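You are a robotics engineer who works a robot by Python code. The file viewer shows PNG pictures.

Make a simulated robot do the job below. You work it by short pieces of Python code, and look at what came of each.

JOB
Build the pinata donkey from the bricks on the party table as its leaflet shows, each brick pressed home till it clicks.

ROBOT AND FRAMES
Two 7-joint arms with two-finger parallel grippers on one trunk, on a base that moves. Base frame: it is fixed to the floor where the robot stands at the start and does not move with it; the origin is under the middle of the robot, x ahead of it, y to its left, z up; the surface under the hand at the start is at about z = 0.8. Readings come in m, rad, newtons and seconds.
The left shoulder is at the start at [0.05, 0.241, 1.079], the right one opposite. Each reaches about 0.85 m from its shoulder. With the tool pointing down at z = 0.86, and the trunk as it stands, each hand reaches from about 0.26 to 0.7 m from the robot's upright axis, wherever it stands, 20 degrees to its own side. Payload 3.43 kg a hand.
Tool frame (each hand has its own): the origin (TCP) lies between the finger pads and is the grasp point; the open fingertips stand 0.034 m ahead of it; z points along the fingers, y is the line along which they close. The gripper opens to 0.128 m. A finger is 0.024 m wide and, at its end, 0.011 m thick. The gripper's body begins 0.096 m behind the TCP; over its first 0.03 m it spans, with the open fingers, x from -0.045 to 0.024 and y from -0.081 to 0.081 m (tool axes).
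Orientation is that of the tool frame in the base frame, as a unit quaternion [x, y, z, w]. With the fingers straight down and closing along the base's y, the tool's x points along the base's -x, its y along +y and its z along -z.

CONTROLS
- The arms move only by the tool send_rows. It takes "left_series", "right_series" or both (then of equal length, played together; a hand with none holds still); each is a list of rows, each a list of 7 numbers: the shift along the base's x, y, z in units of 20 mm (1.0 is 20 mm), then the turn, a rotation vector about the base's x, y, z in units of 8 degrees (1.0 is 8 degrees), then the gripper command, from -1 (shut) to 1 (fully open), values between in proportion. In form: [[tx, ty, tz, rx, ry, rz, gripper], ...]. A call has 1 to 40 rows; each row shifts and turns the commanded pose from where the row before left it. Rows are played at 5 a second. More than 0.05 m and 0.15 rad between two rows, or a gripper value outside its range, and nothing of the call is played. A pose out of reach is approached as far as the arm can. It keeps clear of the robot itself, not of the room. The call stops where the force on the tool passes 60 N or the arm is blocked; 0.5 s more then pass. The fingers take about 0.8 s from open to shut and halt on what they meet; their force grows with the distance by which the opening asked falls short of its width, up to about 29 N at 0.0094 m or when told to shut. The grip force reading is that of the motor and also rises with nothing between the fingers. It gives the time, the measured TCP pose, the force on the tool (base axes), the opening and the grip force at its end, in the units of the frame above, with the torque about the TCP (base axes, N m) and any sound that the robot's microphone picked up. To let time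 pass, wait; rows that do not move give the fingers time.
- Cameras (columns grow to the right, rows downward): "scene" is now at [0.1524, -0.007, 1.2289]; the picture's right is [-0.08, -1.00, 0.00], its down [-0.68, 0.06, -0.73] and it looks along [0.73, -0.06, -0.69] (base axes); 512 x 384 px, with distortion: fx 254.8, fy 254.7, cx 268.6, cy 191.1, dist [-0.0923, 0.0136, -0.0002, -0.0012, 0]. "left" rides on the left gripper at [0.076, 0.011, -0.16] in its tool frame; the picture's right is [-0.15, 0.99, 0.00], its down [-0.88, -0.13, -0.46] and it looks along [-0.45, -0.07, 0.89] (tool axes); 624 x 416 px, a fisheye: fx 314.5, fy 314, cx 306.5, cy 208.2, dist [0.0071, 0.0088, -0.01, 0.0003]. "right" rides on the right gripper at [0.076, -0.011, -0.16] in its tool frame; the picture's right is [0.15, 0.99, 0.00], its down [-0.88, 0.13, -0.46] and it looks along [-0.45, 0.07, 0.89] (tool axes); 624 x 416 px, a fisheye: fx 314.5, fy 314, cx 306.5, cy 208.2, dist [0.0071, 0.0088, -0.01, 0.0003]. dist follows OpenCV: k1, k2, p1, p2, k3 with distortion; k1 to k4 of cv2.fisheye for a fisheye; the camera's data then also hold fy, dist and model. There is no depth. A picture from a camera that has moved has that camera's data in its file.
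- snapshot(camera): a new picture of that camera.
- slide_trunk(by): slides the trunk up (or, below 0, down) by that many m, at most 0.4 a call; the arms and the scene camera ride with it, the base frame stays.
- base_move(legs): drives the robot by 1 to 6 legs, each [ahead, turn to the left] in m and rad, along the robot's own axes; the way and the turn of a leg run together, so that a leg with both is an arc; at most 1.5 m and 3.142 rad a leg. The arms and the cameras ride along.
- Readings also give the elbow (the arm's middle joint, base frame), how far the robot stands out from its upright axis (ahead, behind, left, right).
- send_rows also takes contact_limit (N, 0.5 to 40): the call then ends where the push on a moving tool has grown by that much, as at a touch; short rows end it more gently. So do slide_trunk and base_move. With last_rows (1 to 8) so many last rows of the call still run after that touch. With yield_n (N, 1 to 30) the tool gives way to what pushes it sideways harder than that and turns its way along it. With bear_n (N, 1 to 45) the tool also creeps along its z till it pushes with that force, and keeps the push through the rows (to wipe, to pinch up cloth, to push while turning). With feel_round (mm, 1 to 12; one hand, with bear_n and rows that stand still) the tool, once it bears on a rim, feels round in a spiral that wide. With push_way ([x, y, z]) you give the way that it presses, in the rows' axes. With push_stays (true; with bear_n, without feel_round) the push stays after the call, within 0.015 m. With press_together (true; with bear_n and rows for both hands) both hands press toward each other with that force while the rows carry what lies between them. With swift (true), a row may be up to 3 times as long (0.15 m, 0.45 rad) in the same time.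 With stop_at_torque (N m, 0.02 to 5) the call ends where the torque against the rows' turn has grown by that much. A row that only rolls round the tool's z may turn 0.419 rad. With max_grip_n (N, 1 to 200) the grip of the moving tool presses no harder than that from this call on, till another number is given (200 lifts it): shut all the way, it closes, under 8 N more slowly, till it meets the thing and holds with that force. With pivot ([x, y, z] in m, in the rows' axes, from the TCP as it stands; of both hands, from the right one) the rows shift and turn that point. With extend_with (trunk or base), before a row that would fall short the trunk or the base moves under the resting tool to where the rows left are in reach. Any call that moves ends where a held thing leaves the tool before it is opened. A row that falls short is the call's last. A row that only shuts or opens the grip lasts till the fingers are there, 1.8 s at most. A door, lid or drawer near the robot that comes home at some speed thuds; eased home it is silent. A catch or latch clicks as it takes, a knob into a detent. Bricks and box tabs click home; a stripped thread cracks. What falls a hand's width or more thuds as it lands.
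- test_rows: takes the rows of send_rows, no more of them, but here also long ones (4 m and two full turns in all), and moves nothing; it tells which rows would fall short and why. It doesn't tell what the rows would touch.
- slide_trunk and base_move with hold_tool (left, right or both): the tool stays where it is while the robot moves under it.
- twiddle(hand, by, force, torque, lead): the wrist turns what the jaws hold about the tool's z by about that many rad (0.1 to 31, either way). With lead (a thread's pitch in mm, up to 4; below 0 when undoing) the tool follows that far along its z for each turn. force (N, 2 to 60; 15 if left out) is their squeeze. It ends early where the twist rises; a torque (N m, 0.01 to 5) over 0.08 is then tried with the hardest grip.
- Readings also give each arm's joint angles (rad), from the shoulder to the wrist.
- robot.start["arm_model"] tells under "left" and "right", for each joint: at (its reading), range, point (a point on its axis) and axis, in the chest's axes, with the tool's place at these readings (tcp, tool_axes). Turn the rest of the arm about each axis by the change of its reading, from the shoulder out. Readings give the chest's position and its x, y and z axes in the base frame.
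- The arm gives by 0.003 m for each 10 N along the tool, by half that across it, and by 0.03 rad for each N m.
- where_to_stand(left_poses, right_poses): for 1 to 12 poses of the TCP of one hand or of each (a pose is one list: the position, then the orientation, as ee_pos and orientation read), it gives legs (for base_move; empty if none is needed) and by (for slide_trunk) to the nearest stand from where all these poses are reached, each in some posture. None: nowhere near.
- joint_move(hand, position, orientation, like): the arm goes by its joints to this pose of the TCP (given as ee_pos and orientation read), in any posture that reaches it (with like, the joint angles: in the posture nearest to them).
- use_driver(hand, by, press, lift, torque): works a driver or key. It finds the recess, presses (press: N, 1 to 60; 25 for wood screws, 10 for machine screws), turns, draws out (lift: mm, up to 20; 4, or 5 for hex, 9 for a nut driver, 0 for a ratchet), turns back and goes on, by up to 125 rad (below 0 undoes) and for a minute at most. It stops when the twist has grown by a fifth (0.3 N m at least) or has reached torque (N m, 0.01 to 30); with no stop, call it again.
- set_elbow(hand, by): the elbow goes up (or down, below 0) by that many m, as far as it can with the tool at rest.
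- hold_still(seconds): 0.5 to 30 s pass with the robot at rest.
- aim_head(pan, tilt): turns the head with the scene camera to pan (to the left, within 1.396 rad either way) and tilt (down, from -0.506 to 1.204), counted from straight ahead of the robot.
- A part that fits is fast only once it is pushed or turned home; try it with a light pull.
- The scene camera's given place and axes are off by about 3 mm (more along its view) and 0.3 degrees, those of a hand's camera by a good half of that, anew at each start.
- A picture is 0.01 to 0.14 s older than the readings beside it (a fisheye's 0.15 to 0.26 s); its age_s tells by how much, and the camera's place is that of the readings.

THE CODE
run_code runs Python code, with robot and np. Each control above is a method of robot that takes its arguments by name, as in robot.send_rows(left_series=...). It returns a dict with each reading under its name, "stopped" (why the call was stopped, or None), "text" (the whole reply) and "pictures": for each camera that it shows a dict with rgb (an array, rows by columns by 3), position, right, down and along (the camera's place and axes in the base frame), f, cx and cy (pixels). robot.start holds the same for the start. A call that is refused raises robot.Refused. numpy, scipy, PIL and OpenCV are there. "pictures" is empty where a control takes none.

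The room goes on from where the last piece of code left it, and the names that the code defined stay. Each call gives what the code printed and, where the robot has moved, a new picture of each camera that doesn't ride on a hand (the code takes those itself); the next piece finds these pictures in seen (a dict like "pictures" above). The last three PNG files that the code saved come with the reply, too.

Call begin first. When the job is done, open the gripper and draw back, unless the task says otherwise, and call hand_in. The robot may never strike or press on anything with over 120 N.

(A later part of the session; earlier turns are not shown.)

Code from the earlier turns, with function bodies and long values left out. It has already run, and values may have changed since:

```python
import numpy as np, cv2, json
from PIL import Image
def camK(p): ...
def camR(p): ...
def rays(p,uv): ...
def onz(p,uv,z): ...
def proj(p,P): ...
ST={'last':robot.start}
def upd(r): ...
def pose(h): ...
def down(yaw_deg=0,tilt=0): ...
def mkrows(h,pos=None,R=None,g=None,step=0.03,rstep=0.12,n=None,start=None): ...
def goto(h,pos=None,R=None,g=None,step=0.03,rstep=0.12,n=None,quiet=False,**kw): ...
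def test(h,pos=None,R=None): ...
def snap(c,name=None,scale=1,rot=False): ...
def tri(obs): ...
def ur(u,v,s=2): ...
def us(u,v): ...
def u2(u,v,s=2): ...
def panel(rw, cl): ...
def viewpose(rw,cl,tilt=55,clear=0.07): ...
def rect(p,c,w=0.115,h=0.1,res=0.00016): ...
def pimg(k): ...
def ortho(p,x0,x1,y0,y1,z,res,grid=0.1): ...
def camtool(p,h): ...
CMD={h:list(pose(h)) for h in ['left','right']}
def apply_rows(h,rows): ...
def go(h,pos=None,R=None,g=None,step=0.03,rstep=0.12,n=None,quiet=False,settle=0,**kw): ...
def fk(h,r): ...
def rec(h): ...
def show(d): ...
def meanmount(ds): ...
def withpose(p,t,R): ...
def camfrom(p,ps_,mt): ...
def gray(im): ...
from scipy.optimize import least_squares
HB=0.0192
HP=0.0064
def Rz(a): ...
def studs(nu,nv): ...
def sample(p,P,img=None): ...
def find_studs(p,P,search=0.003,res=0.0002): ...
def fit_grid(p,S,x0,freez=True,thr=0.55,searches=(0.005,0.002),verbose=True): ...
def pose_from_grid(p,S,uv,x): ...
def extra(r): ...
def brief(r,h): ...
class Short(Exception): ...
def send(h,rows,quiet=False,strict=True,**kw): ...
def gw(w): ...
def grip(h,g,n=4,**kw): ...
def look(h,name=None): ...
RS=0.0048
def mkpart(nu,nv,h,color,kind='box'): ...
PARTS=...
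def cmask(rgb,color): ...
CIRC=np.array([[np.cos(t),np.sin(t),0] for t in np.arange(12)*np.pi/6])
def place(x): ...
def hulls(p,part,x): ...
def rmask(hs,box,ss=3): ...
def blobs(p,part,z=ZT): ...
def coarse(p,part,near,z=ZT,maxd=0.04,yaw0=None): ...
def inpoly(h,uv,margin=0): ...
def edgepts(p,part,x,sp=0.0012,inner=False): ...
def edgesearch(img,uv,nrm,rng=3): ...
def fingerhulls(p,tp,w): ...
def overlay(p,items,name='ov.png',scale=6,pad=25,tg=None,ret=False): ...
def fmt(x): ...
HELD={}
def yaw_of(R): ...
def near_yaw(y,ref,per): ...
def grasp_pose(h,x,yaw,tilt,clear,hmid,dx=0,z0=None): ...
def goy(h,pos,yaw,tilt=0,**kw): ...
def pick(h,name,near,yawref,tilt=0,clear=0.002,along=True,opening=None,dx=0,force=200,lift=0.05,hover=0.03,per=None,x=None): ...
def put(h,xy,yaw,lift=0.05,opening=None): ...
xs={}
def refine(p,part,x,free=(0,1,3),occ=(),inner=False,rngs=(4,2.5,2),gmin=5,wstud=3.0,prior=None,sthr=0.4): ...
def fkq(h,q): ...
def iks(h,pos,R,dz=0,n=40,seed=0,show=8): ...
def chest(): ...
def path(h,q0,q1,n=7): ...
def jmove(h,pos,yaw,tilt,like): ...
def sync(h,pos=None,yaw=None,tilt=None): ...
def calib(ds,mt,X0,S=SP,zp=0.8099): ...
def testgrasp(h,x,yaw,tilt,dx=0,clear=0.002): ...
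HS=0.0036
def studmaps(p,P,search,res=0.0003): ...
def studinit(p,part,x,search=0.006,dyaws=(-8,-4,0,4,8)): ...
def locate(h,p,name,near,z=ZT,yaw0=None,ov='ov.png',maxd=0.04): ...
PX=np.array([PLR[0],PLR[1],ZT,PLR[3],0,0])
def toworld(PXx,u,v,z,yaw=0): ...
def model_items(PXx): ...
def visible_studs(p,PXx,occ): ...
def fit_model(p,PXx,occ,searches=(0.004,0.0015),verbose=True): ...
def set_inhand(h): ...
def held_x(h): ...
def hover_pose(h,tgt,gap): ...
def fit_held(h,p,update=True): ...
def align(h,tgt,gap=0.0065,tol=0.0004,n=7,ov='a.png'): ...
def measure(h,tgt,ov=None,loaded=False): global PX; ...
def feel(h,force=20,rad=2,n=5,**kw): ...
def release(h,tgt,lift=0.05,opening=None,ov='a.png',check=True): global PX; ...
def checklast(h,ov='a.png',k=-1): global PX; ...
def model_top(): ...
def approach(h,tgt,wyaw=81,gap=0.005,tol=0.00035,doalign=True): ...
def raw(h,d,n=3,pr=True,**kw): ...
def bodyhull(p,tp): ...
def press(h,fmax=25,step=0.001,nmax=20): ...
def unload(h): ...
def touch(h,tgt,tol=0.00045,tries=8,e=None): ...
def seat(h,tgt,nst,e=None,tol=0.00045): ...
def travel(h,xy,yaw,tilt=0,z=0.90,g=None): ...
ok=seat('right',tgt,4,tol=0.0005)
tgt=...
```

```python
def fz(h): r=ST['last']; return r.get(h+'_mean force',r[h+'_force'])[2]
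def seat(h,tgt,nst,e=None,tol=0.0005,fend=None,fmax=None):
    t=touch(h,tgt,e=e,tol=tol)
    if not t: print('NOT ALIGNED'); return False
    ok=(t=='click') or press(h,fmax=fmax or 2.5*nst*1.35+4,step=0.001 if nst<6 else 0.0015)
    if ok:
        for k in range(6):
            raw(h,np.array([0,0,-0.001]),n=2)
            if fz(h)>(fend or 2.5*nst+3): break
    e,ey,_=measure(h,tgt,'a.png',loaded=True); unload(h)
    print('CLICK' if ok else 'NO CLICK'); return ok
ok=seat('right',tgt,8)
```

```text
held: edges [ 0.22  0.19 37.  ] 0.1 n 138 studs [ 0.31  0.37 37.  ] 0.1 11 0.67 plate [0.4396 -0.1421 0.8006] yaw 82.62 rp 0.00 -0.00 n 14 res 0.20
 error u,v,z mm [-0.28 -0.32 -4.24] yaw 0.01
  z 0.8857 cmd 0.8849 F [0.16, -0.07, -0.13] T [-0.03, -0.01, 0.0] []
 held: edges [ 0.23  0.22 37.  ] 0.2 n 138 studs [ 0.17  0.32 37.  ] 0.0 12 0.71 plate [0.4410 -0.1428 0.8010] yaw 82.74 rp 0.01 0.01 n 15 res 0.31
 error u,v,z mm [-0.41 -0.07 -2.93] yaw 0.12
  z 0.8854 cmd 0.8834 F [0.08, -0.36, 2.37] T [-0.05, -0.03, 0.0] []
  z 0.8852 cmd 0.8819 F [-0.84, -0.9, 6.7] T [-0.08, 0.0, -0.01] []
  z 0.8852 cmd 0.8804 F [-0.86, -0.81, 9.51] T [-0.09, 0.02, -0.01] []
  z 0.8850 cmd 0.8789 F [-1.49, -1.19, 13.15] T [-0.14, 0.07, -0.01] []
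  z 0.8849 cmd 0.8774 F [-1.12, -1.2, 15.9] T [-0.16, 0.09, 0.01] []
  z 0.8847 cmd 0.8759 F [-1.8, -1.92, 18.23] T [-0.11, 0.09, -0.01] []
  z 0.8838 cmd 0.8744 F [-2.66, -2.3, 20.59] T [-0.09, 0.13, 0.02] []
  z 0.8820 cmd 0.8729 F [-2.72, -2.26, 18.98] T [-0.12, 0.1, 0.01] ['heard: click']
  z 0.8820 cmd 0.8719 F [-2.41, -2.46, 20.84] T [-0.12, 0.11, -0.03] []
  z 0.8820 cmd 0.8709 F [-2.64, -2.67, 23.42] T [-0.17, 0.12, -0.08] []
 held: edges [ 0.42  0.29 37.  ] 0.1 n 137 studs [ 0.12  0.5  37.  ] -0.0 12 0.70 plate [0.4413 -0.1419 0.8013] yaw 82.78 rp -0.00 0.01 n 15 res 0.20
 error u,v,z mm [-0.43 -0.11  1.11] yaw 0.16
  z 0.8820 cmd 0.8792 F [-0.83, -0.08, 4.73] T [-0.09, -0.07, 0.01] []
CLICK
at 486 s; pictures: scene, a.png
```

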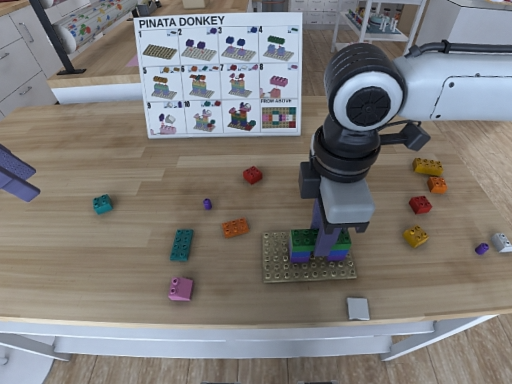

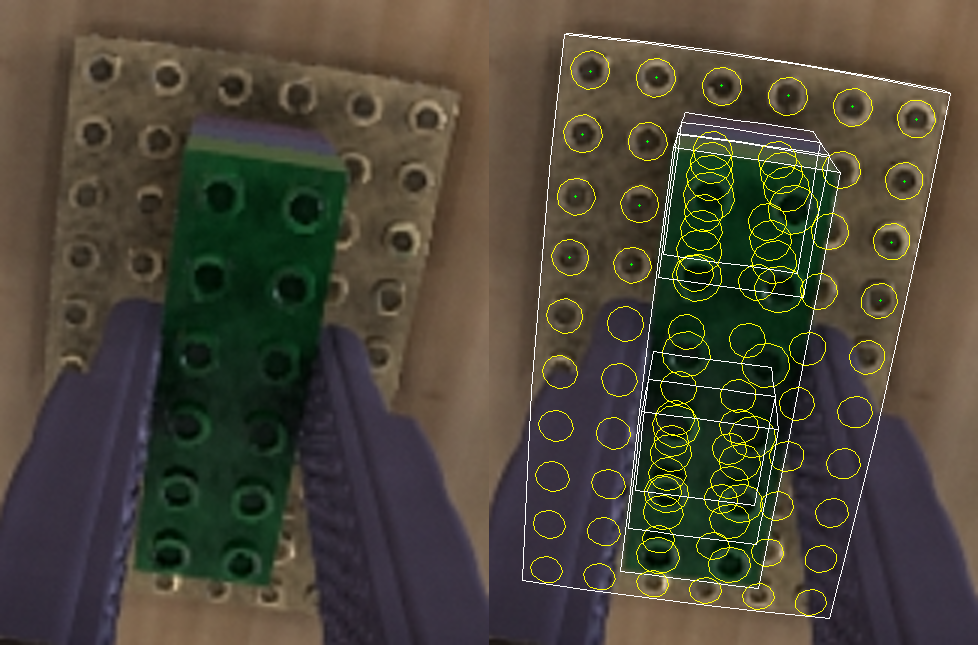

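```python
release('right',tgt,ov='b.png')
travel('right',[0.585,-0.47],70,z=0.90,g=1)
p=look('right','a.png')
xs['y24'],_=locate('right',p,'y24',[0.61,-0.49])
xs['o22'],_=locate('right',p,'o22',[0.55,-0.48],ov=None)
```

```text
plate [0.4396 -0.1423 0.8012] yaw 82.77 rp 0.05 0.04 n 45 res 0.23
 stud offsets u,v mm [[-0.1, 0.0], [-0.1, 0.2], [-0.0, 0.0], [0.1, -0.1], [0.1, -0.1], [0.3, 0.0], [0.3, -0.2], [0.3, -0.0], [0.1, 0.0], [0.3, -0.2], [-0.1, -0.1], [-0.0, 0.1]]
y24 iou 0.91 stud 0.83 | [0.6092 -0.4931 0.8000] yaw 67.49 n 160 res 0.29 bias -0.26 studs 8 [-0.    0.03]
o22 iou 0.88 stud 0.80 | [0.5494 -0.4803 0.8000] yaw 73.23 n 106 res 0.25 bias -0.42 studs 4 [ 0.12 -0.1 ]
at 495 s; pictures: scene, b.png, a.png, ov.png
```

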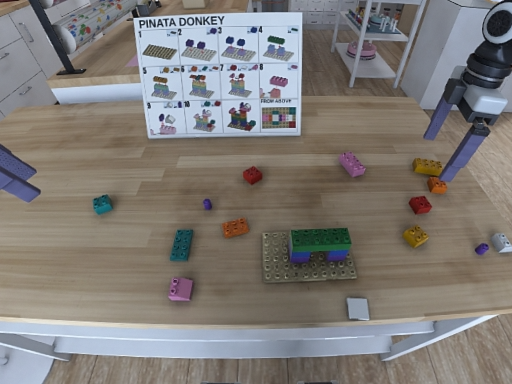

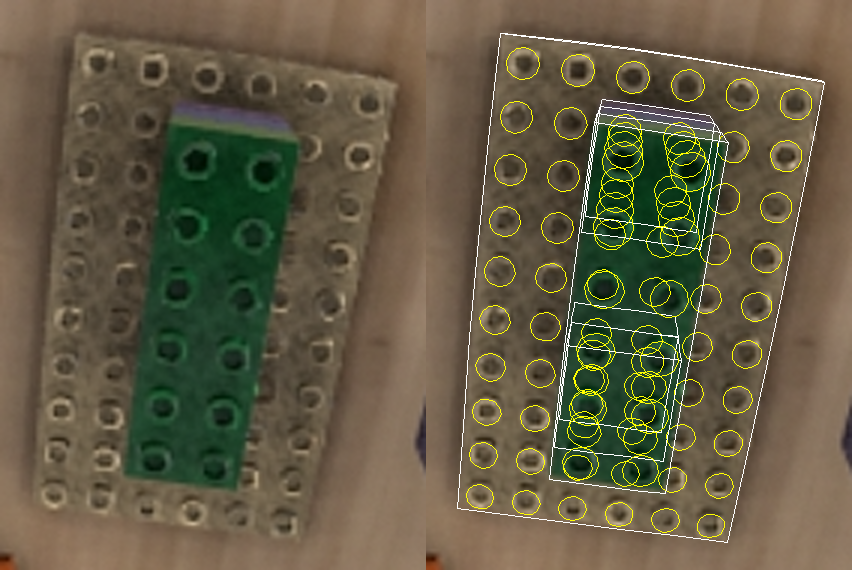

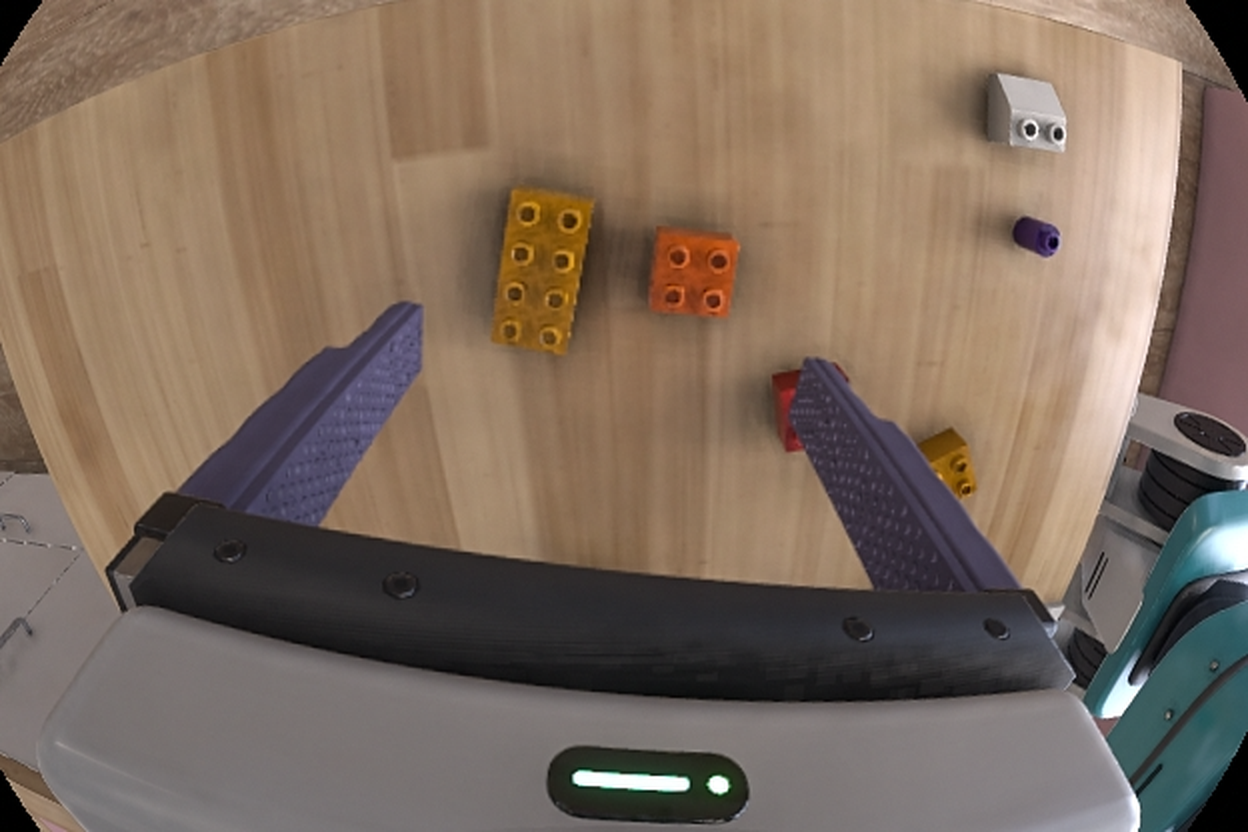

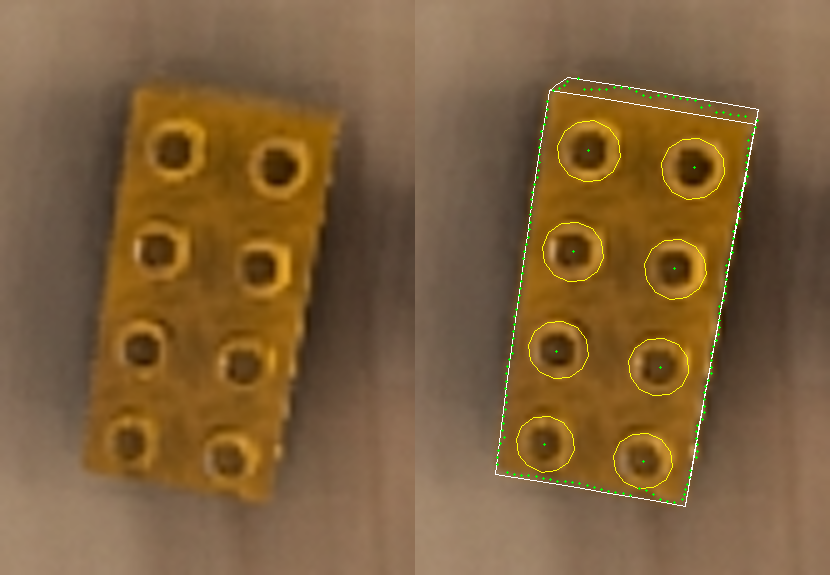

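```python
def approach(h,tgt,wyaw=81,gap=0.0048,tol=0.00055,doalign=True,away=(0,0),g0=0.022):
    H=HELD[h]; H['wyaw']=wyaw
    if 'c' not in H: set_inhand(h)
    t2=(tgt[0]+away[0],tgt[1]+away[1])+tuple(tgt[2:])
    pos,yaw=hover_pose(h,t2,g0); zs=max(pos[2],model_top()+0.02+H['c'][2],CMD[h][0][2])
    if CMD[h][0][2]<zs-0.001: go(h,np.r_[CMD[h][0][:2],zs],quiet=True)
    goy(h,np.r_[pos[:2],zs],yaw,H['tilt'],quiet=True,settle=1)
    go(h,pos,step=0.015,settle=3,quiet=True)
    e,ey,_=measure(h,t2,'a.png')
    if np.linalg.norm(e[:2])>0.004: raise RuntimeError('plate moved?')
    pos,yaw=hover_pose(h,t2,gap+0.0012); r=goy(h,pos,yaw,H['tilt'],step=0.006,settle=3,quiet=True,contact_limit=4)
    if r['stopped']: raise RuntimeError('touched')
    if doalign: return align(h,tgt,gap=gap,tol=tol)
pick('right','y24',xs['y24'],67,x=xs['y24'],clear=0.003,opening=0.044)
tgt=(-0.032,0,HP+3*HB,0)
e=approach('right',tgt)
```

```text
y24 iou 0.90 stud 0.76 | [0.6101 -0.4942 0.8000] yaw 67.70 n 159 res 0.22 bias -0.21 studs 8 [-0.07 -0.33]
right t 500.5 pos [ 0.6098 -0.4956  0.8369] eul [-0.06 -0.1  67.83] F [0.16, -0.19, -0.08] T [-0.01, -0.01, 0.0] w 0.031 gf 29.2
right t 502.0 pos [ 0.6108 -0.4946  0.8858] eul [-0.1   0.06 67.82] F [0.01, -0.03, -0.47] T [0.02, -0.01, -0.02] w 0.031 gf 28.9
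 held: edges [-1.11  0.09 37.  ] 0.8 n 97 studs [-1.38  0.34 37.  ] 0.9 8 0.68 plate [0.4400 -0.1421 0.8002] yaw 82.80 rp -0.00 0.00 n 12 res 0.22
 error u,v,z mm [ -0.98  -0.58 -23.03] yaw 0.03
 held: edges [-1.19  0.08 37.  ] 0.9 n 96 studs [-1.35  0.34 37.  ] 0.7 8 0.69 plate [0.4398 -0.1414 0.8011] yaw 82.95 rp 0.01 0.02 n 13 res 0.28
 error u,v,z mm [ 0.65  0.15 -5.07] yaw 0.15
 held: edges [-1.21  0.09 37.  ] 0.8 n 96 studs [-1.28  0.31 37.  ] 0.7 8 0.64 plate [0.4397 -0.1420 0.8015] yaw 82.85 rp -0.02 0.01 n 12 res 0.23
 error u,v,z mm [-0.34  0.26 -4.76] yaw 0.05
at 509 s; pictures: scene, ov.png, a.png
```

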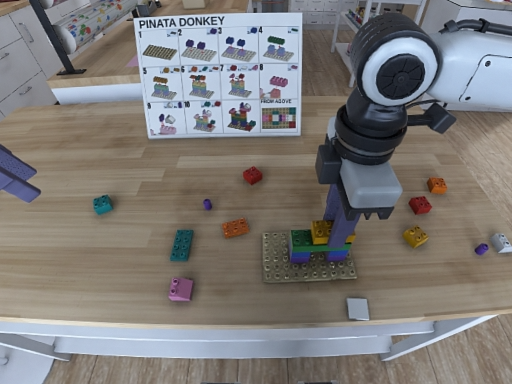

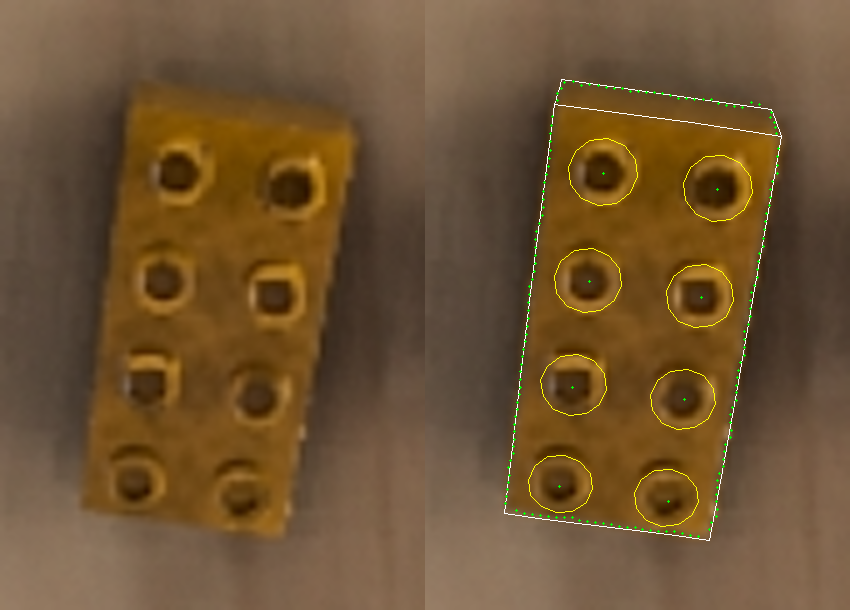

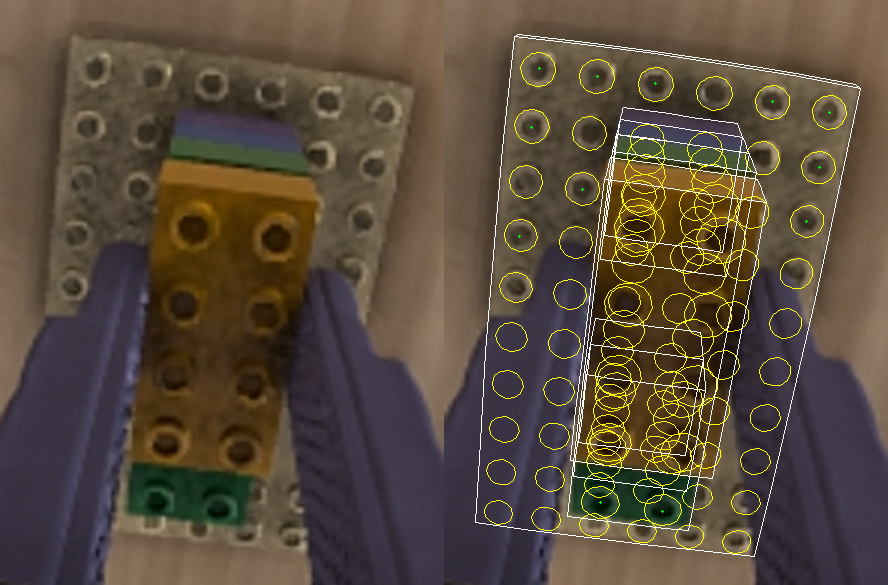

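```python
def fit_held(h,p,update=True):
    H=HELD[h]; part=PARTS[H['name']]; x0=held_x(h); occ=fingerhulls(p,CMD[h],H['wid']+0.001); t,R=CMD[h]
    H.setdefault('dyaw0',H['dyaw']); base=x0[3]-H['dyaw']+H['dyaw0']
    x1,sc=studinit(p,part,x0,0.003,dyaws=(0,)) if len(part['S']) else (x0,0)
    if sc<0.45: x1=x0
    xe,inf=refine(p,part,x1,occ=occ,wstud=0,rngs=(2.5,2)); ce=R.inv().apply(xe[:3]-t); cs=None; ns=0; ys=np.nan; ye=xe[3]-base
    if len(part['S']):
        Rr,tt=place(x1); S=part['S']+[0,0,HS]; uv,s=find_studs(p,S@Rr.T+tt,0.0015); ok=s>0.45; ns=ok.sum()
        if ns:
            def f(v): return np.r_[(proj(p,S[ok]@Rz(v[2]).T+[v[0],v[1],x0[2]])-uv[ok]).ravel()/0.25,(v[2]-base)/0.012]
            o=least_squares(f,x1[[0,1,3]],loss='soft_l1',f_scale=1.5,x_scale=[1e-3,1e-3,1e-2]); cs=R.inv().apply(np.r_[o.x[:2],x0[2]]-t); ys=o.x[2]-base
    c=ce if cs is None else (ce+cs)/2; y=ye if cs is None else (ye+ys)/2
    H.setdefault('obs',[]).append(c); H['c']=np.mean(H['obs'][-4:],0)
    H.setdefault('yobs',[]).append(y)
    if part['kind']!='round': H['dyaw']=H['dyaw0']+np.mean(H['yobs'][-4:])*(1 if part['nu']>2 else 0.6)
    print(' held e',(ce[:2]*1000).round(2),'%.1f'%np.degrees(ye),'s',None if cs is None else (cs[:2]*1000).round(2),'%.1f'%np.degrees(ys),ns,'|',end='')
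    return held_x(h)
e=align('right',tgt,gap=0.0048,tol=0.00055)
ok=seat('right',tgt,8)
```

```text
held e [-1.21  0.07] 0.8 s [-1.28  0.3 ] 0.7 8 | plate [0.4396 -0.1420 0.8015] yaw 82.86 rp -0.02 0.01 n 12 res 0.24
 error u,v,z mm [-0.34  0.27 -4.74] yaw -0.73
 held e [-1.21  0.06] 0.8 s [-1.34  0.36] 0.7 7 | plate [0.4399 -0.1413 0.8013] yaw 82.56 rp 0.01 0.03 n 10 res 0.21
 error u,v,z mm [ 0.58  0.08 -4.93] yaw -0.31
 held e [-1.16  0.09] 0.8 s [-1.36  0.3 ] 0.7 6 | plate [0.4397 -0.1410 0.8016] yaw 82.68 rp 0.01 0.02 n 9 res 0.26
 error u,v,z mm [ 0.5   0.25 -4.61] yaw -0.17
 held e [-1.2   0.14] 0.8 s [-1.41  0.36] 0.8 7 | plate [0.4393 -0.1416 0.8013] yaw 82.65 rp 0.01 0.03 n 10 res 0.19
 error u,v,z mm [-0.39  0.38 -4.92] yaw -0.20
 held e [-1.2   0.14] 0.8 s [-1.41  0.36] 0.8 7 | plate [0.4393 -0.1416 0.8013] yaw 82.65 rp 0.01 0.03 n 10 res 0.19
 error u,v,z mm [-0.41  0.37 -4.91] yaw -0.20
  z 0.9047 cmd 0.9048 F [0.02, 0.32, -0.23] T [-0.01, -0.01, 0.04] []
 held e [-1.27  0.19] 0.9 s [-1.23  0.39] 0.9 8 | plate [0.4409 -0.1427 0.8002] yaw 82.80 rp -0.00 0.00 n 11 res 0.18
 error u,v,z mm [-0.21  0.09 -3.47] yaw -0.13
  z 0.9054 cmd 0.9033 F [0.13, -0.3, 1.58] T [-0.01, 0.0, 0.0] []
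  z 0.9052 cmd 0.9018 F [0.2, -0.91, 4.51] T [-0.01, 0.01, 0.0] []
  z 0.9050 cmd 0.9003 F [-0.32, -1.49, 9.38] T [-0.03, 0.04, 0.04] []
  z 0.9049 cmd 0.8988 F [-0.52, -1.05, 11.86] T [-0.07, 0.07, 0.02] []
  z 0.9037 cmd 0.8973 F [-0.55, -1.56, 16.27] T [-0.11, 0.02, 0.04] []
  z 0.9035 cmd 0.8958 F [-1.31, -2.12, 17.83] T [-0.07, 0.09, 0.01] []
  z 0.9012 cmd 0.8943 F [-1.33, -1.76, 16.56] T [-0.09, 0.03, 0.01] []
  z 0.8992 cmd 0.8928 F [-1.1, -2.13, 19.08] T [-0.11, 0.08, -0.01] ['heard: click']
  z 0.8992 cmd 0.8918 F [-1.88, -2.37, 20.69] T [-0.09, 0.06, 0.05] []
  z 0.8992 cmd 0.8908 F [-1.68, -2.56, 22.94] T [-0.09, 0.12, 0.02] []
  z 0.8992 cmd 0.8898 F [-2.28, -2.81, 25.64] T [-0.1, 0.13, 0.04] []
 held e [-1.11  0.4 ] 0.9 s [-1.34  0.46] 0.5 7 | plate [0.4407 -0.1432 0.7993] yaw 83.14 rp 0.00 -0.02 n 12 res 0.17
 error u,v,z mm [-0.53 -0.14  1.1 ] yaw 0.06
  z 0.8993 cmd 0.8989 F [-0.1, -0.61, 4.79] T [-0.04, -0.08, 0.03] []
CLICK
at 521 s; pictures: scene, a.png
```

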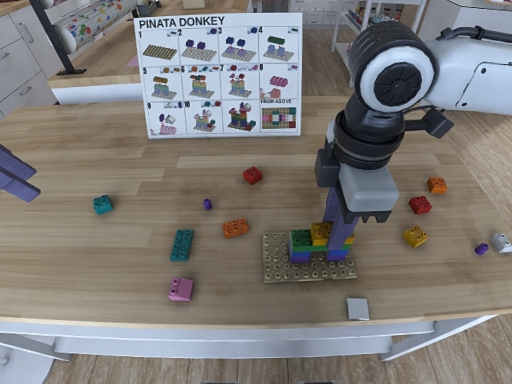

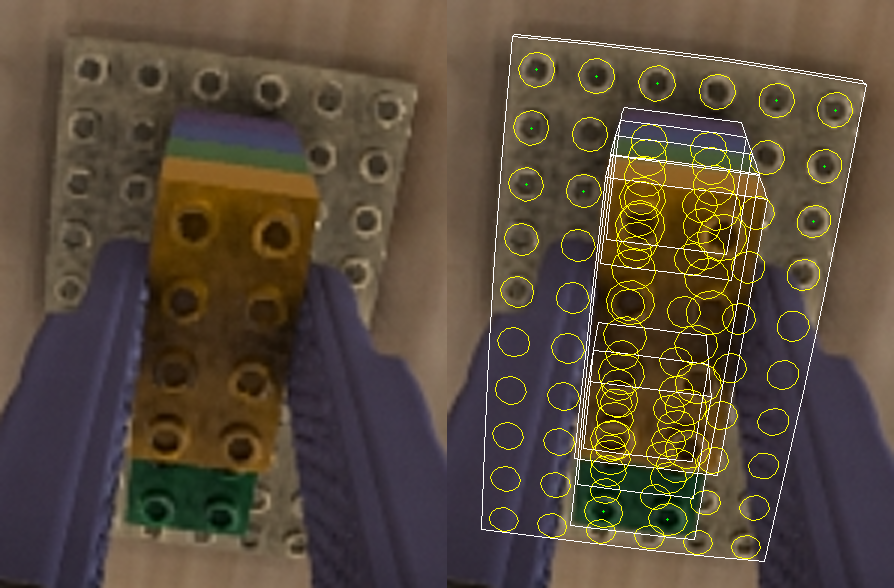

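```python
def overlay_model(p,PXx,name,extra_items=(),tg=None):
    items=model_items(PXx); allp=np.concatenate([hulls(p,pt,x)[0] for pt,x in items+[(PARTS['plate'],PXx)]+list(extra_items)])
    u0,v0=np.maximum(allp.min(0)-8,0).astype(int); u1,v1=np.minimum(allp.max(0)+8,[624,416]).astype(int); sc=4
    raw_=cv2.resize(p['rgb'][v0:v1,u0:u1],None,fx=sc,fy=sc,interpolation=cv2.INTER_CUBIC)
    raw_=(255*(raw_/255.)**0.8).astype(np.uint8); im=raw_.copy()
    def tp(uv): return np.round(((uv-[u0,v0])+.5)*sc-.5).astype(np.int32)
    allit=[(PARTS['plate'],PXx)]+sorted(items+list(extra_items),key=lambda it:it[1][2]+it[0]['h']*0.5)
    for pt,x in allit:
        R,t=place(x); c=R.T@(p['position']-t); m=np.zeros(im.shape[:2],np.uint8); cv2.fillConvexPoly(m,tp(hulls(p,pt,x)[0]),1); im[m>0]=raw_[m>0]
        for a,b,n1,n2 in pt['E']:
            v=c-(a+b)/2
            if (n1@v>0 or n2@v>0) and (n1@n2<0.9 or (n1@v>0)!=(n2@v>0)): cv2.polylines(im,[tp(proj(p,np.linspace(a,b,6)@R.T+t))],False,(255,255,255),1)
        for s in pt['S']: cv2.polylines(im,[tp(proj(p,(s+CIRC*RS+[0,0,HS])@R.T+t))],True,(255,255,0),1)
    if tg is not None:
        for q in tp(tg): cv2.circle(im,tuple(int(a) for a in q),2,(0,255,0),-1)
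    Image.fromarray(np.hstack([raw_,im])).save(name)
def measure(h,tgt,ov=None,loaded=False):
    global PX
    H=HELD[h]; part=PARTS[H['name']]; keep=CMD[h]
    if loaded: CMD[h]=list(pose(h))
    try:
        p=look(h); xh=fit_held(h,p)
        occ=fingerhulls(p,CMD[h],H['wid'])+[hulls(p,part,xh)[0],bodyhull(p,CMD[h])]
        PXn,S,uv=fit_model(p,PX,occ,verbose=False)
    finally: CMD[h]=keep
    if not loaded: PX=PXn
    T=toworld(PXn,*tgt); e=T[:3]-xh[:3]; sym=2*np.pi if part['kind']=='slope' else part['sym']
    ey=0.0 if part['kind']=='round' else near_yaw(T[3]-xh[3],0,sym)
    print(' plate z %.4f n %d | ERR'%(PXn[2],len(S)),(Rz(PXn[3]).T@e*1000).round(2),'yaw %.2f'%np.degrees(ey))
    if ov: overlay_model(p,PXn,ov,[(part,xh)],uv)
    return e,ey,p
def checklast(h,ov='a.png',k=-1):
    global PX
    p=look(h); PX,S,uv=fit_model(p,PX,fingerhulls(p,CMD[h],ST['last'][h+'_width'])+[bodyhull(p,CMD[h])])
    pt,x=model_items(PX)[k]
    if len(pt['S']):
        R,t=place(x); P=(pt['S']+[0,0,HS])@R.T+t; u,sc=find_studs(p,P,0.003); Q=np.array([onz(p,[a],b[2])[0] for a,b in zip(u,P)])
        print(' stud offsets u,v mm',((Q-P)@Rz(PX[3])*1000)[sc>0.45][:,:2].round(1).tolist())
    if ov: overlay_model(p,PX,ov)
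    return p
release('right',tgt,ov='b.png')
travel('right',[0.435,-0.355],100)
pick('right','y22',[0.435,-0.355],90,clear=0.003)
tgt=(0.016,0,HP+3*HB,0)
e=approach('right',tgt,away=(0.002,0),g0=0.027)
```

```text
plate [0.4394 -0.1422 0.8008] yaw 82.84 rp 0.01 0.13 n 34 res 0.23
 stud offsets u,v mm [[0.1, -0.1], [0.0, -0.0], [0.1, 0.2], [0.2, 0.1], [0.3, 0.1], [0.2, -0.1], [0.0, -0.2], [-0.1, 0.1]]
y22 iou 0.83 stud 0.72 | [0.4360 -0.3567 0.8000] yaw 16.53 n 106 res 0.24 bias -0.33 studs 4 [-0.17 -0.26]
y22 iou 0.76 stud 0.80 | [0.4360 -0.3571 0.8000] yaw 16.32 n 106 res 0.26 bias -0.43 studs 4 [-0.23 -0.1 ]
right t 534.5 pos [ 0.4346 -0.3568  0.8364] eul [ -0.05   0.25 106.58] F [-0.13, 0.05, 0.07] T [0.01, 0.0, 0.0] w 0.0308 gf 28.6
right t 536.0 pos [ 0.4355 -0.357   0.8867] eul [ -0.05   0.25 106.58] F [-0.09, 0.39, 0.63] T [-0.02, -0.01, 0.0] w 0.0308 gf 28.6
 held e [0.71 0.37] 0.6 s [0.71 0.29] 0.2 3 | plate z 0.8003 n 29 | ERR [  0.58  -1.15 -27.48] yaw -0.37
 held e [1.12 0.17] -0.4 s [0.64 0.22] 0.3 4 | plate z 0.8003 n 29 | ERR [-1.33  0.39 -5.94] yaw 0.28
 held e [0.83 0.09] 0.6 s [0.66 0.29] -0.0 3 | plate z 0.8003 n 28 | ERR [-0.45 -0.25 -4.8 ] yaw 0.27
at 543 s; pictures: scene, b.png, ov.png, a.png
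```

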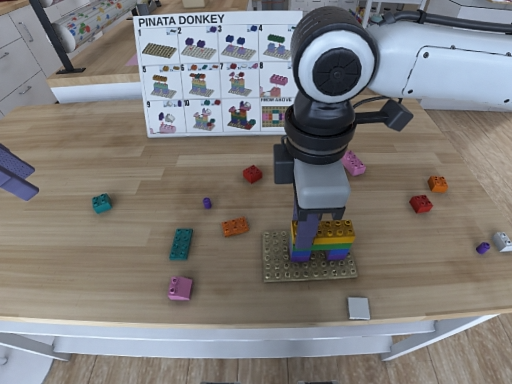

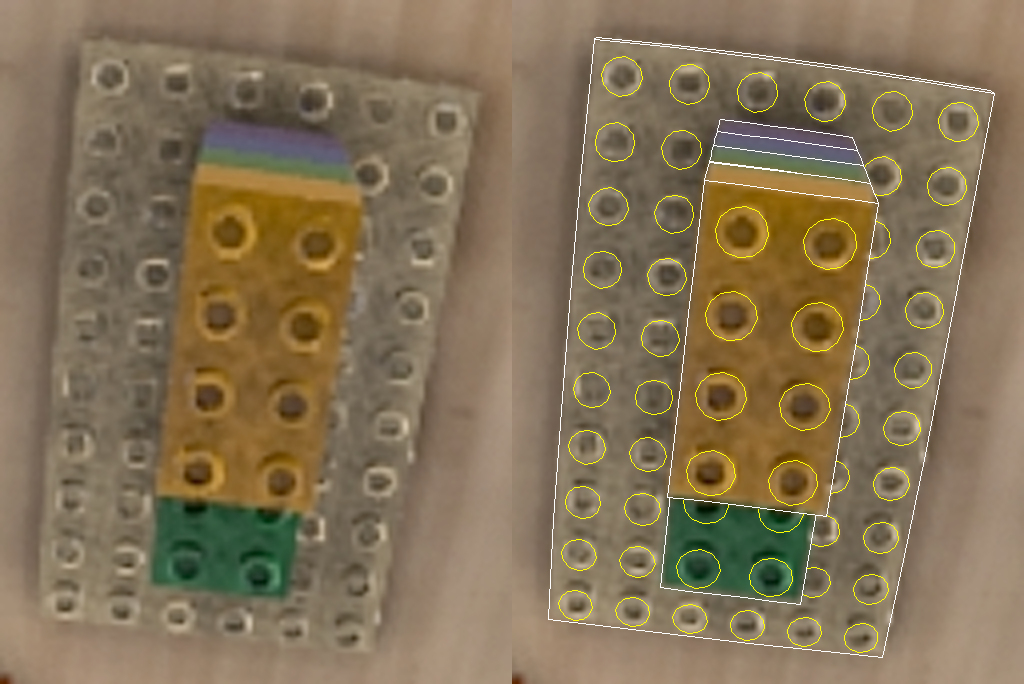

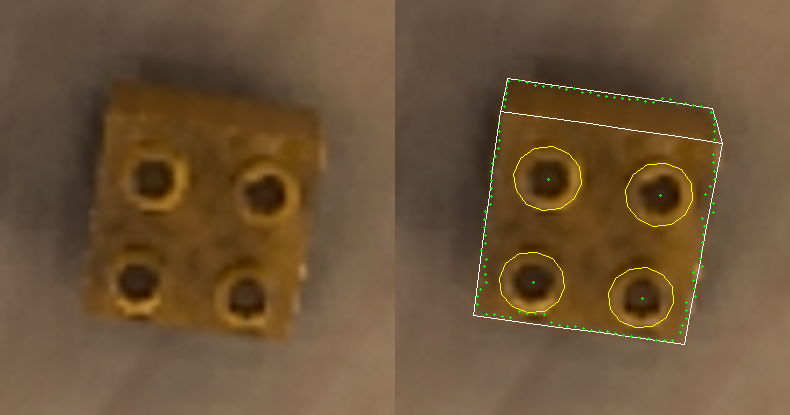

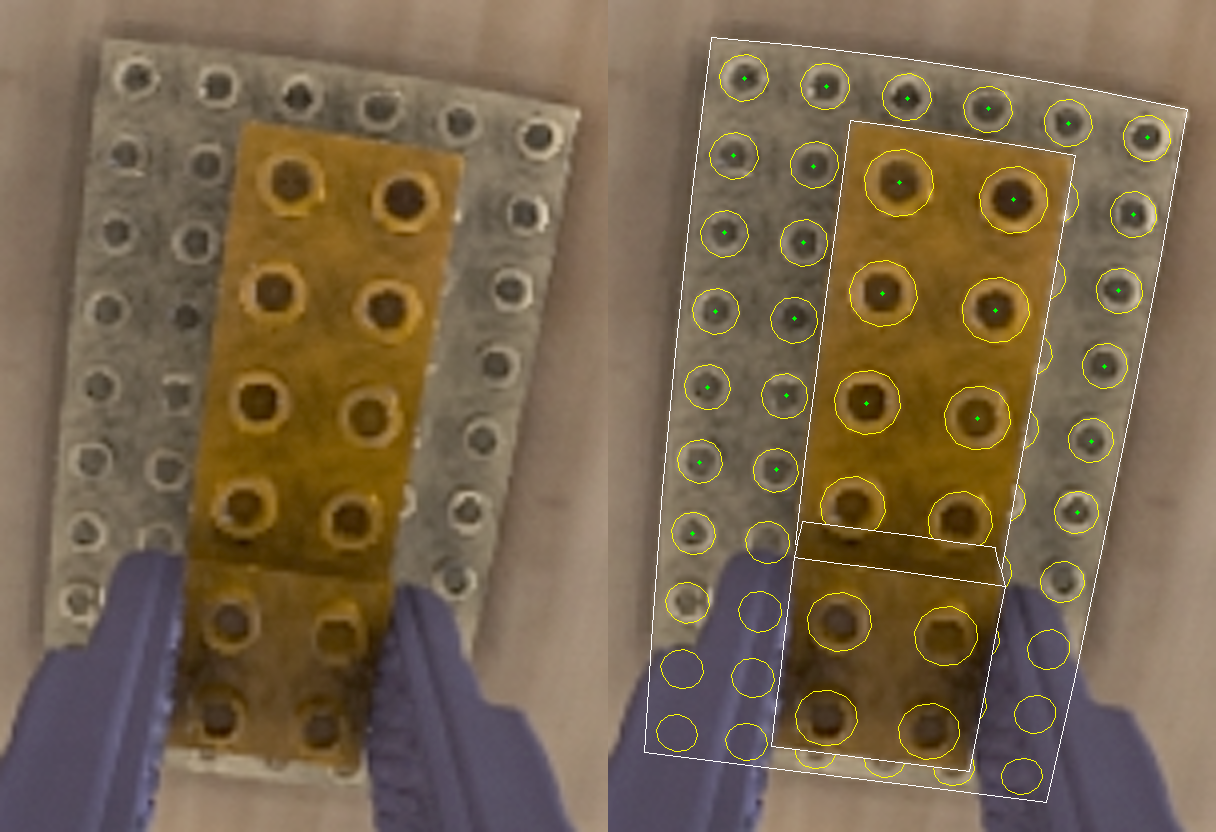

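```python
ok=seat('right',tgt,4)
if ok:
    release('right',tgt,ov='b.png')
    travel('right',[0.50,0.085],81,z=0.89,g=gw(0.1))
    pick('right','t24',[0.50,0.085],81,clear=0.001,along=False)
    tgt=(-0.016,0,HP+4*HB,np.pi/2)
    e=approach('right',tgt)
```

```text
held e [ 0.88 -0.1 ] 0.4 s [0.67 0.29] -0.0 3 | plate z 0.8004 n 28 | ERR [-0.45 -0.22 -4.79] yaw 0.27
  z 0.9060 cmd 0.9039 F [-0.16, -0.46, 4.11] T [-0.05, 0.03, 0.0] []
 held e [0.97 0.26] 0.5 s [0.47 0.28] 0.2 4 | plate z 0.8013 n 28 | ERR [-0.78 -0.13 -3.8 ] yaw 0.29
 held e [ 0.89 -0.27] -0.0 s [0.69 0.31] 0.5 3 | plate z 0.7998 n 27 | ERR [ 0.38 -0.11 -5.3 ] yaw 0.21
  z 0.9034 cmd 0.9033 F [0.17, -0.57, 2.58] T [0.0, 0.01, -0.01] []
 held e [0.72 1.74] 1.0 s [0.54 0.3 ] 0.3 3 | plate z 0.7998 n 28 | ERR [ 0.1   0.   -2.67] yaw 0.32
  z 0.9033 cmd 0.9023 F [-0.02, -0.15, 3.82] T [-0.04, 0.04, 0.01] []
  z 0.9031 cmd 0.9013 F [-0.47, -0.77, 6.12] T [-0.03, 0.06, -0.01] []
  z 0.9029 cmd 0.9003 F [-0.46, -1.12, 8.6] T [-0.02, 0.01, 0.05] []
  z 0.9029 cmd 0.8993 F [-1.01, -3.04, 9.36] T [-0.1, 0.03, 0.01] []
  z 0.9026 cmd 0.8983 F [-1.02, -1.6, 10.5] T [-0.1, 0.04, -0.03] []
  z 0.9015 cmd 0.8973 F [-0.94, -1.01, 8.7] T [-0.05, 0.03, 0.03] []
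  z 0.9011 cmd 0.8963 F [-1.61, -1.08, 10.63] T [-0.08, 0.1, 0.01] ['heard: click']
  z 0.9011 cmd 0.8953 F [-1.41, -1.36, 13.31] T [-0.13, 0.1, 0.01] []
 held e [ 0.07 -0.48] 0.7 s [0.51 0.17] 0.4 3 | plate z 0.8005 n 28 | ERR [-0.03  0.06  0.38] yaw 0.23
  z 0.9011 cmd 0.8998 F [-0.62, -1.1, 3.65] T [-0.07, -0.01, -0.01] []
CLICK
 plate [0.4401 -0.1418 0.8006] yaw 82.85 rp -0.20 -0.03 n 42 res 0.23
 stud offsets u,v mm [[-0.0, 0.1], [-0.1, 0.0], [0.2, 0.1], [-0.1, 0.2]]
t24 iou 0.87 stud 0.77 | [0.4993 0.0848 0.8000] yaw 171.16 n 152 res 0.14 bias -0.32 studs 8 [-0.17 -0.3 ]
t24 iou 0.88 stud 0.74 | [0.4987 0.0845 0.8000] yaw 171.32 n 154 res 0.11 bias -0.41 studs 8 [-0.03 -0.3 ]
right t 565.7 pos [0.4978 0.0844 0.8342] eul [ 0.24  0.1  81.4 ] F [-0.05, 0.11, -0.03] T [-0.03, 0.02, 0.0] w 0.0629 gf 29.0
right t 567.2 pos [0.4991 0.0825 0.8859] eul [ 0.24  0.1  81.4 ] F [-0.21, 0.17, 0.14] T [0.0, 0.02, -0.02] w 0.0629 gf 29.1
 held e [-0.07  0.17] -0.1 s [-0.41  0.45] -0.3 6 | plate z 0.8008 n 20 | ERR [  0.55  -1.47 -21.8 ] yaw 0.21
 held e [-0.16 -0.37] 0.0 s [-0.42  0.38] -0.3 6 | plate z 0.8010 n 22 | ERR [-0.4   0.13 -5.84] yaw 0.20
at 573 s; pictures: scene, b.png, ov.png, a.png
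```

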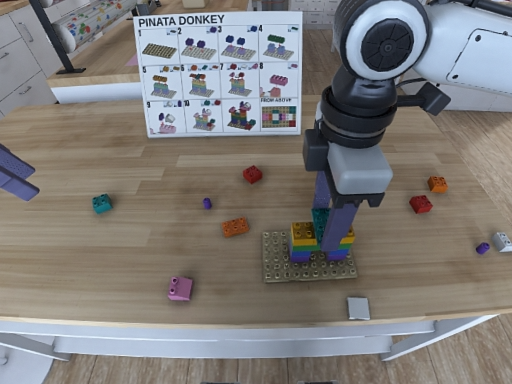

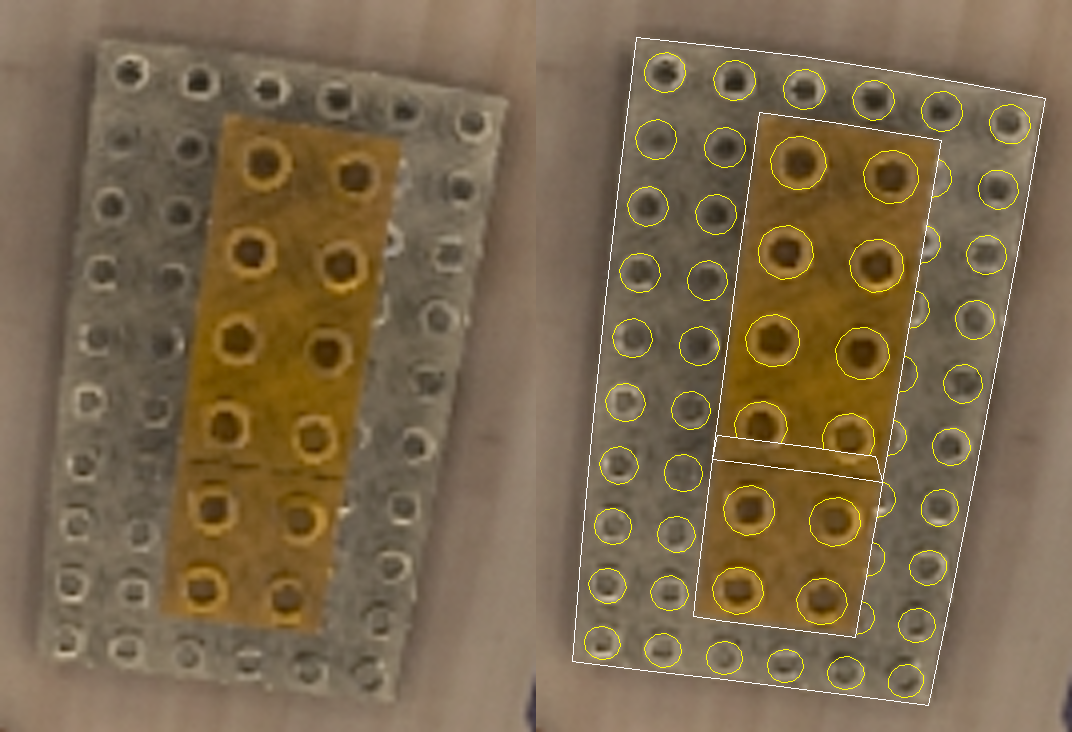

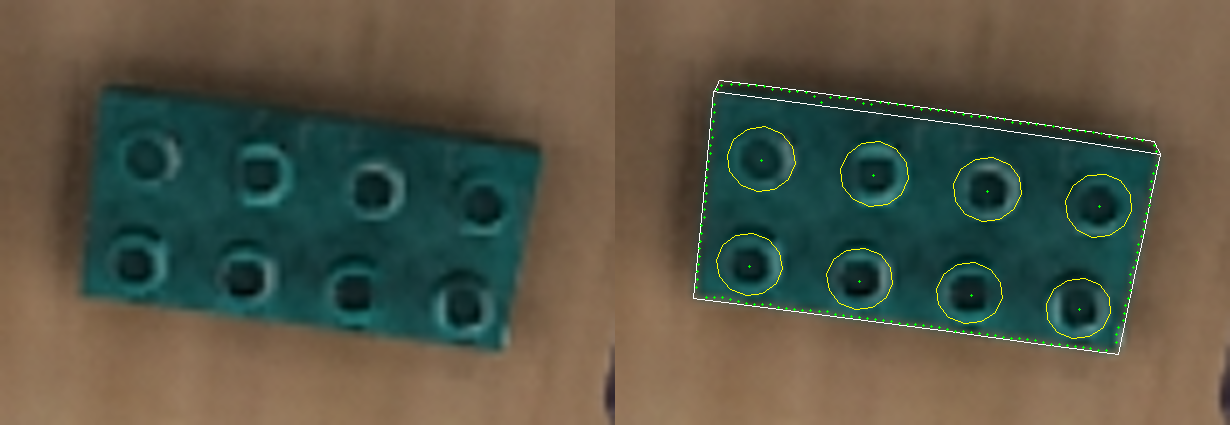

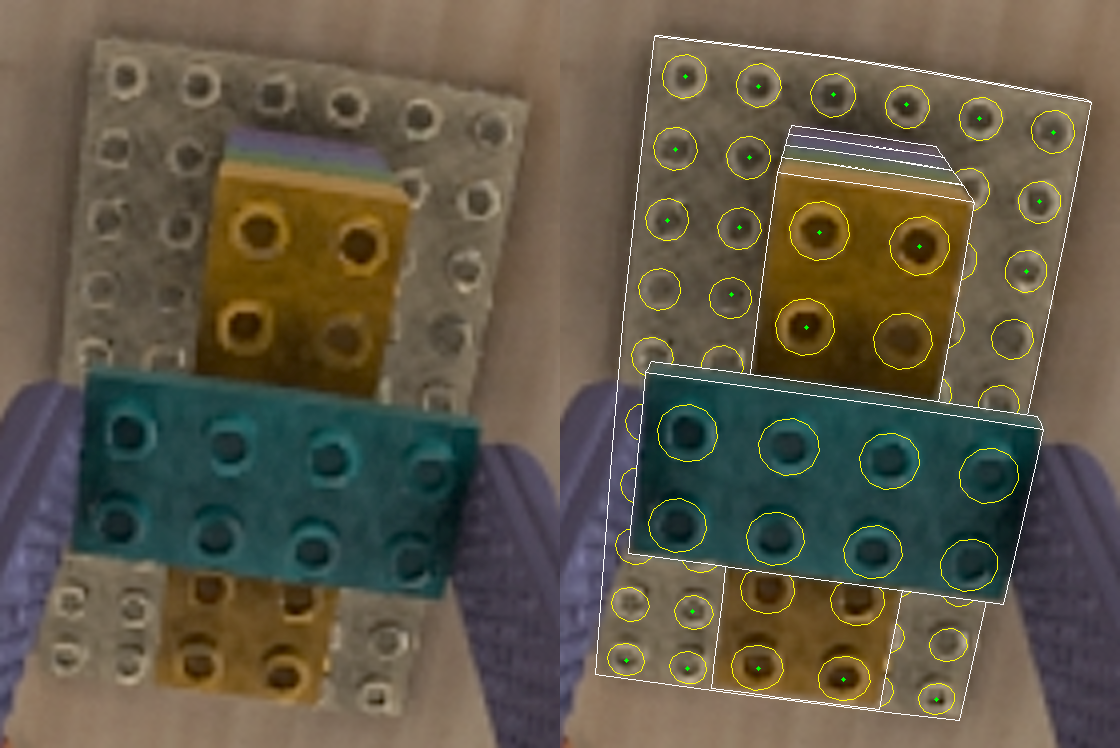

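```python
YC={'right':0.00025,'left':0.0}
def fit_held(h,p,update=True):
    H=HELD[h]; part=PARTS[H['name']]; x0=held_x(h); occ=fingerhulls(p,CMD[h],H['wid']+0.001); t,R=CMD[h]
    H.setdefault('dyaw0',H['dyaw']); base=x0[3]-H['dyaw']+H['dyaw0']
    x1,sc=studinit(p,part,x0,0.003,dyaws=(0,)) if len(part['S']) else (x0,0)
    if sc<0.45: x1=x0
    xe,inf=refine(p,part,x1,occ=occ,wstud=0,rngs=(2.5,2)); ce=R.inv().apply(xe[:3]-t); cs=None; ns=0; ys=np.nan; ye=xe[3]-base
    if len(part['S']):
        Rr,tt=place(x1); S=part['S']+[0,0,HS]; uv,s=find_studs(p,S@Rr.T+tt,0.0015); ok=s>0.45; ns=ok.sum()
        if ns:
            def f(v): return np.r_[(proj(p,S[ok]@Rz(v[2]).T+[v[0],v[1],x0[2]])-uv[ok]).ravel()/0.25,(v[2]-base)/0.012]
            o=least_squares(f,x1[[0,1,3]],loss='soft_l1',f_scale=1.5,x_scale=[1e-3,1e-3,1e-2]); cs=R.inv().apply(np.r_[o.x[:2],x0[2]]-t); ys=o.x[2]-base
    w=0 if cs is None else (0.7 if ns>=3 else 0.5)
    c=ce.copy() if cs is None else ce*(1-w)+cs*w; y=ye if cs is None else (ye+ys)/2
    c[1]=YC[h] if cs is None else (cs[1]+YC[h])/2
    H.setdefault('obs',[]).append(c); H['c']=np.mean(H['obs'][-4:],0)
    H.setdefault('yobs',[]).append(y)
    if part['kind']!='round': H['dyaw']=H['dyaw0']+np.mean(H['yobs'][-4:])*(1 if part['nu']>2 else 0.6)
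    print(' held e',(ce[:2]*1000).round(2),'%.1f'%np.degrees(ye),'s',None if cs is None else (cs[:2]*1000).round(2),'%.1f'%np.degrees(ys),ns,'|',end='')
    return held_x(h)
HELD['right']['obs']=[]
ok=seat('right',tgt,4)
if ok:
    release('right',tgt,ov='b.png')
    travel('right',[0.513,-0.018],97,z=0.89,g=gw(0.08))
    pick('right','o23',[0.513,-0.018],90,clear=0.001,dx=0.007)
    tgt=(-0.056,0,HP+4*HB,0)
    e=approach('right',tgt,away=(-0.0015,0))
```

```text
held e [-0.16 -0.28] 0.0 s [-0.41  0.39] -0.3 6 | plate z 0.8010 n 22 | ERR [-0.46 -0.03 -5.85] yaw 0.20
  z 0.9228 cmd 0.9217 F [-0.27, -0.03, 0.21] T [-0.02, 0.0, 0.0] []
 held e [-0.19 -0.36] 0.1 s [-0.43  0.38] -0.2 6 | plate z 0.8015 n 23 | ERR [-0.4   0.05 -3.14] yaw 0.28
  z 0.9219 cmd 0.9207 F [0.42, 0.32, 1.12] T [0.01, 0.02, 0.01] []
  z 0.9217 cmd 0.9197 F [0.49, 1.16, 4.21] T [0.05, 0.04, 0.0] []
  z 0.9216 cmd 0.9187 F [-0.02, -0.52, 4.46] T [-0.01, 0.03, -0.03] []
  z 0.9214 cmd 0.9177 F [-0.41, -0.44, 6.69] T [-0.05, 0.02, 0.01] []
  z 0.9198 cmd 0.9167 F [-0.74, -0.97, 9.18] T [-0.02, 0.05, 0.03] []
  z 0.9197 cmd 0.9157 F [-1.69, -1.21, 9.12] T [-0.02, 0.03, 0.02] []
  z 0.9190 cmd 0.9147 F [-0.71, 0.55, 8.54] T [0.02, 0.02, 0.0] []
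  z 0.9186 cmd 0.9137 F [-0.94, -1.04, 10.05] T [-0.06, 0.02, 0.01] ['heard: click']
  z 0.9186 cmd 0.9127 F [-1.08, -1.34, 11.49] T [-0.01, 0.03, 0.04] []
  z 0.9186 cmd 0.9117 F [-1.29, -1.59, 13.46] T [0.01, 0.06, 0.03] []
 held e [-0.29 -0.34] 0.0 s [-0.41  0.41] -0.3 5 | plate z 0.8015 n 27 | ERR [-0.62 -0.05  1.16] yaw 0.35
  z 0.9186 cmd 0.9163 F [-0.21, -0.66, 4.32] T [-0.01, -0.02, 0.0] []
CLICK
 plate [0.4408 -0.1418 0.8015] yaw 83.18 rp -0.02 0.07 n 28 res 0.26
 stud offsets u,v mm [[0.1, -0.0], [0.0, -0.1], [0.2, 0.1], [-0.3, -0.0], [0.1, -0.0], [-0.1, 0.0], [0.2, -0.0], [0.2, 0.2]]
o23 iou 0.91 stud 0.75 | [0.5210 -0.0189 0.8000] yaw 99.16 n 124 res 0.23 bias -0.42 studs 6 [-0.02 -0.09]
o23 iou 0.93 stud 0.79 | [0.5202 -0.0182 0.8000] yaw 99.10 n 124 res 0.30 bias -0.47 studs 6 [-0.18 -0.03]
right t 593.6 pos [ 0.5192 -0.0119  0.8344] eul [ 0.01  0.16 99.08] F [0.2, 0.02, -0.17] T [0.0, -0.03, 0.01] w 0.0309 gf 28.6
right t 595.2 pos [ 0.52   -0.0099  0.8858] eul [ 0.01  0.16 99.08] F [-0.32, 0.02, -0.1] T [0.03, 0.0, -0.01] w 0.0309 gf 29.1
 held e [7.26 0.2 ] 0.6 s [7.16 0.27] -0.1 5 | plate z 0.8006 n 13 | ERR [ -0.3    0.93 -22.97] yaw -0.52
 held e [ 7.14 -0.05] -0.0 s [7.28 0.31] 0.0 4 | plate z 0.8014 n 18 | ERR [ 1.45 -0.15 -5.23] yaw -0.02
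 held e [7.25 0.04] 0.3 s [7.23 0.27] -0.1 5 | plate z 0.8008 n 16 | ERR [ 0.08 -0.08 -5.79] yaw 0.06
at 601 s; pictures: scene, b.png, ov.png, a.png
```

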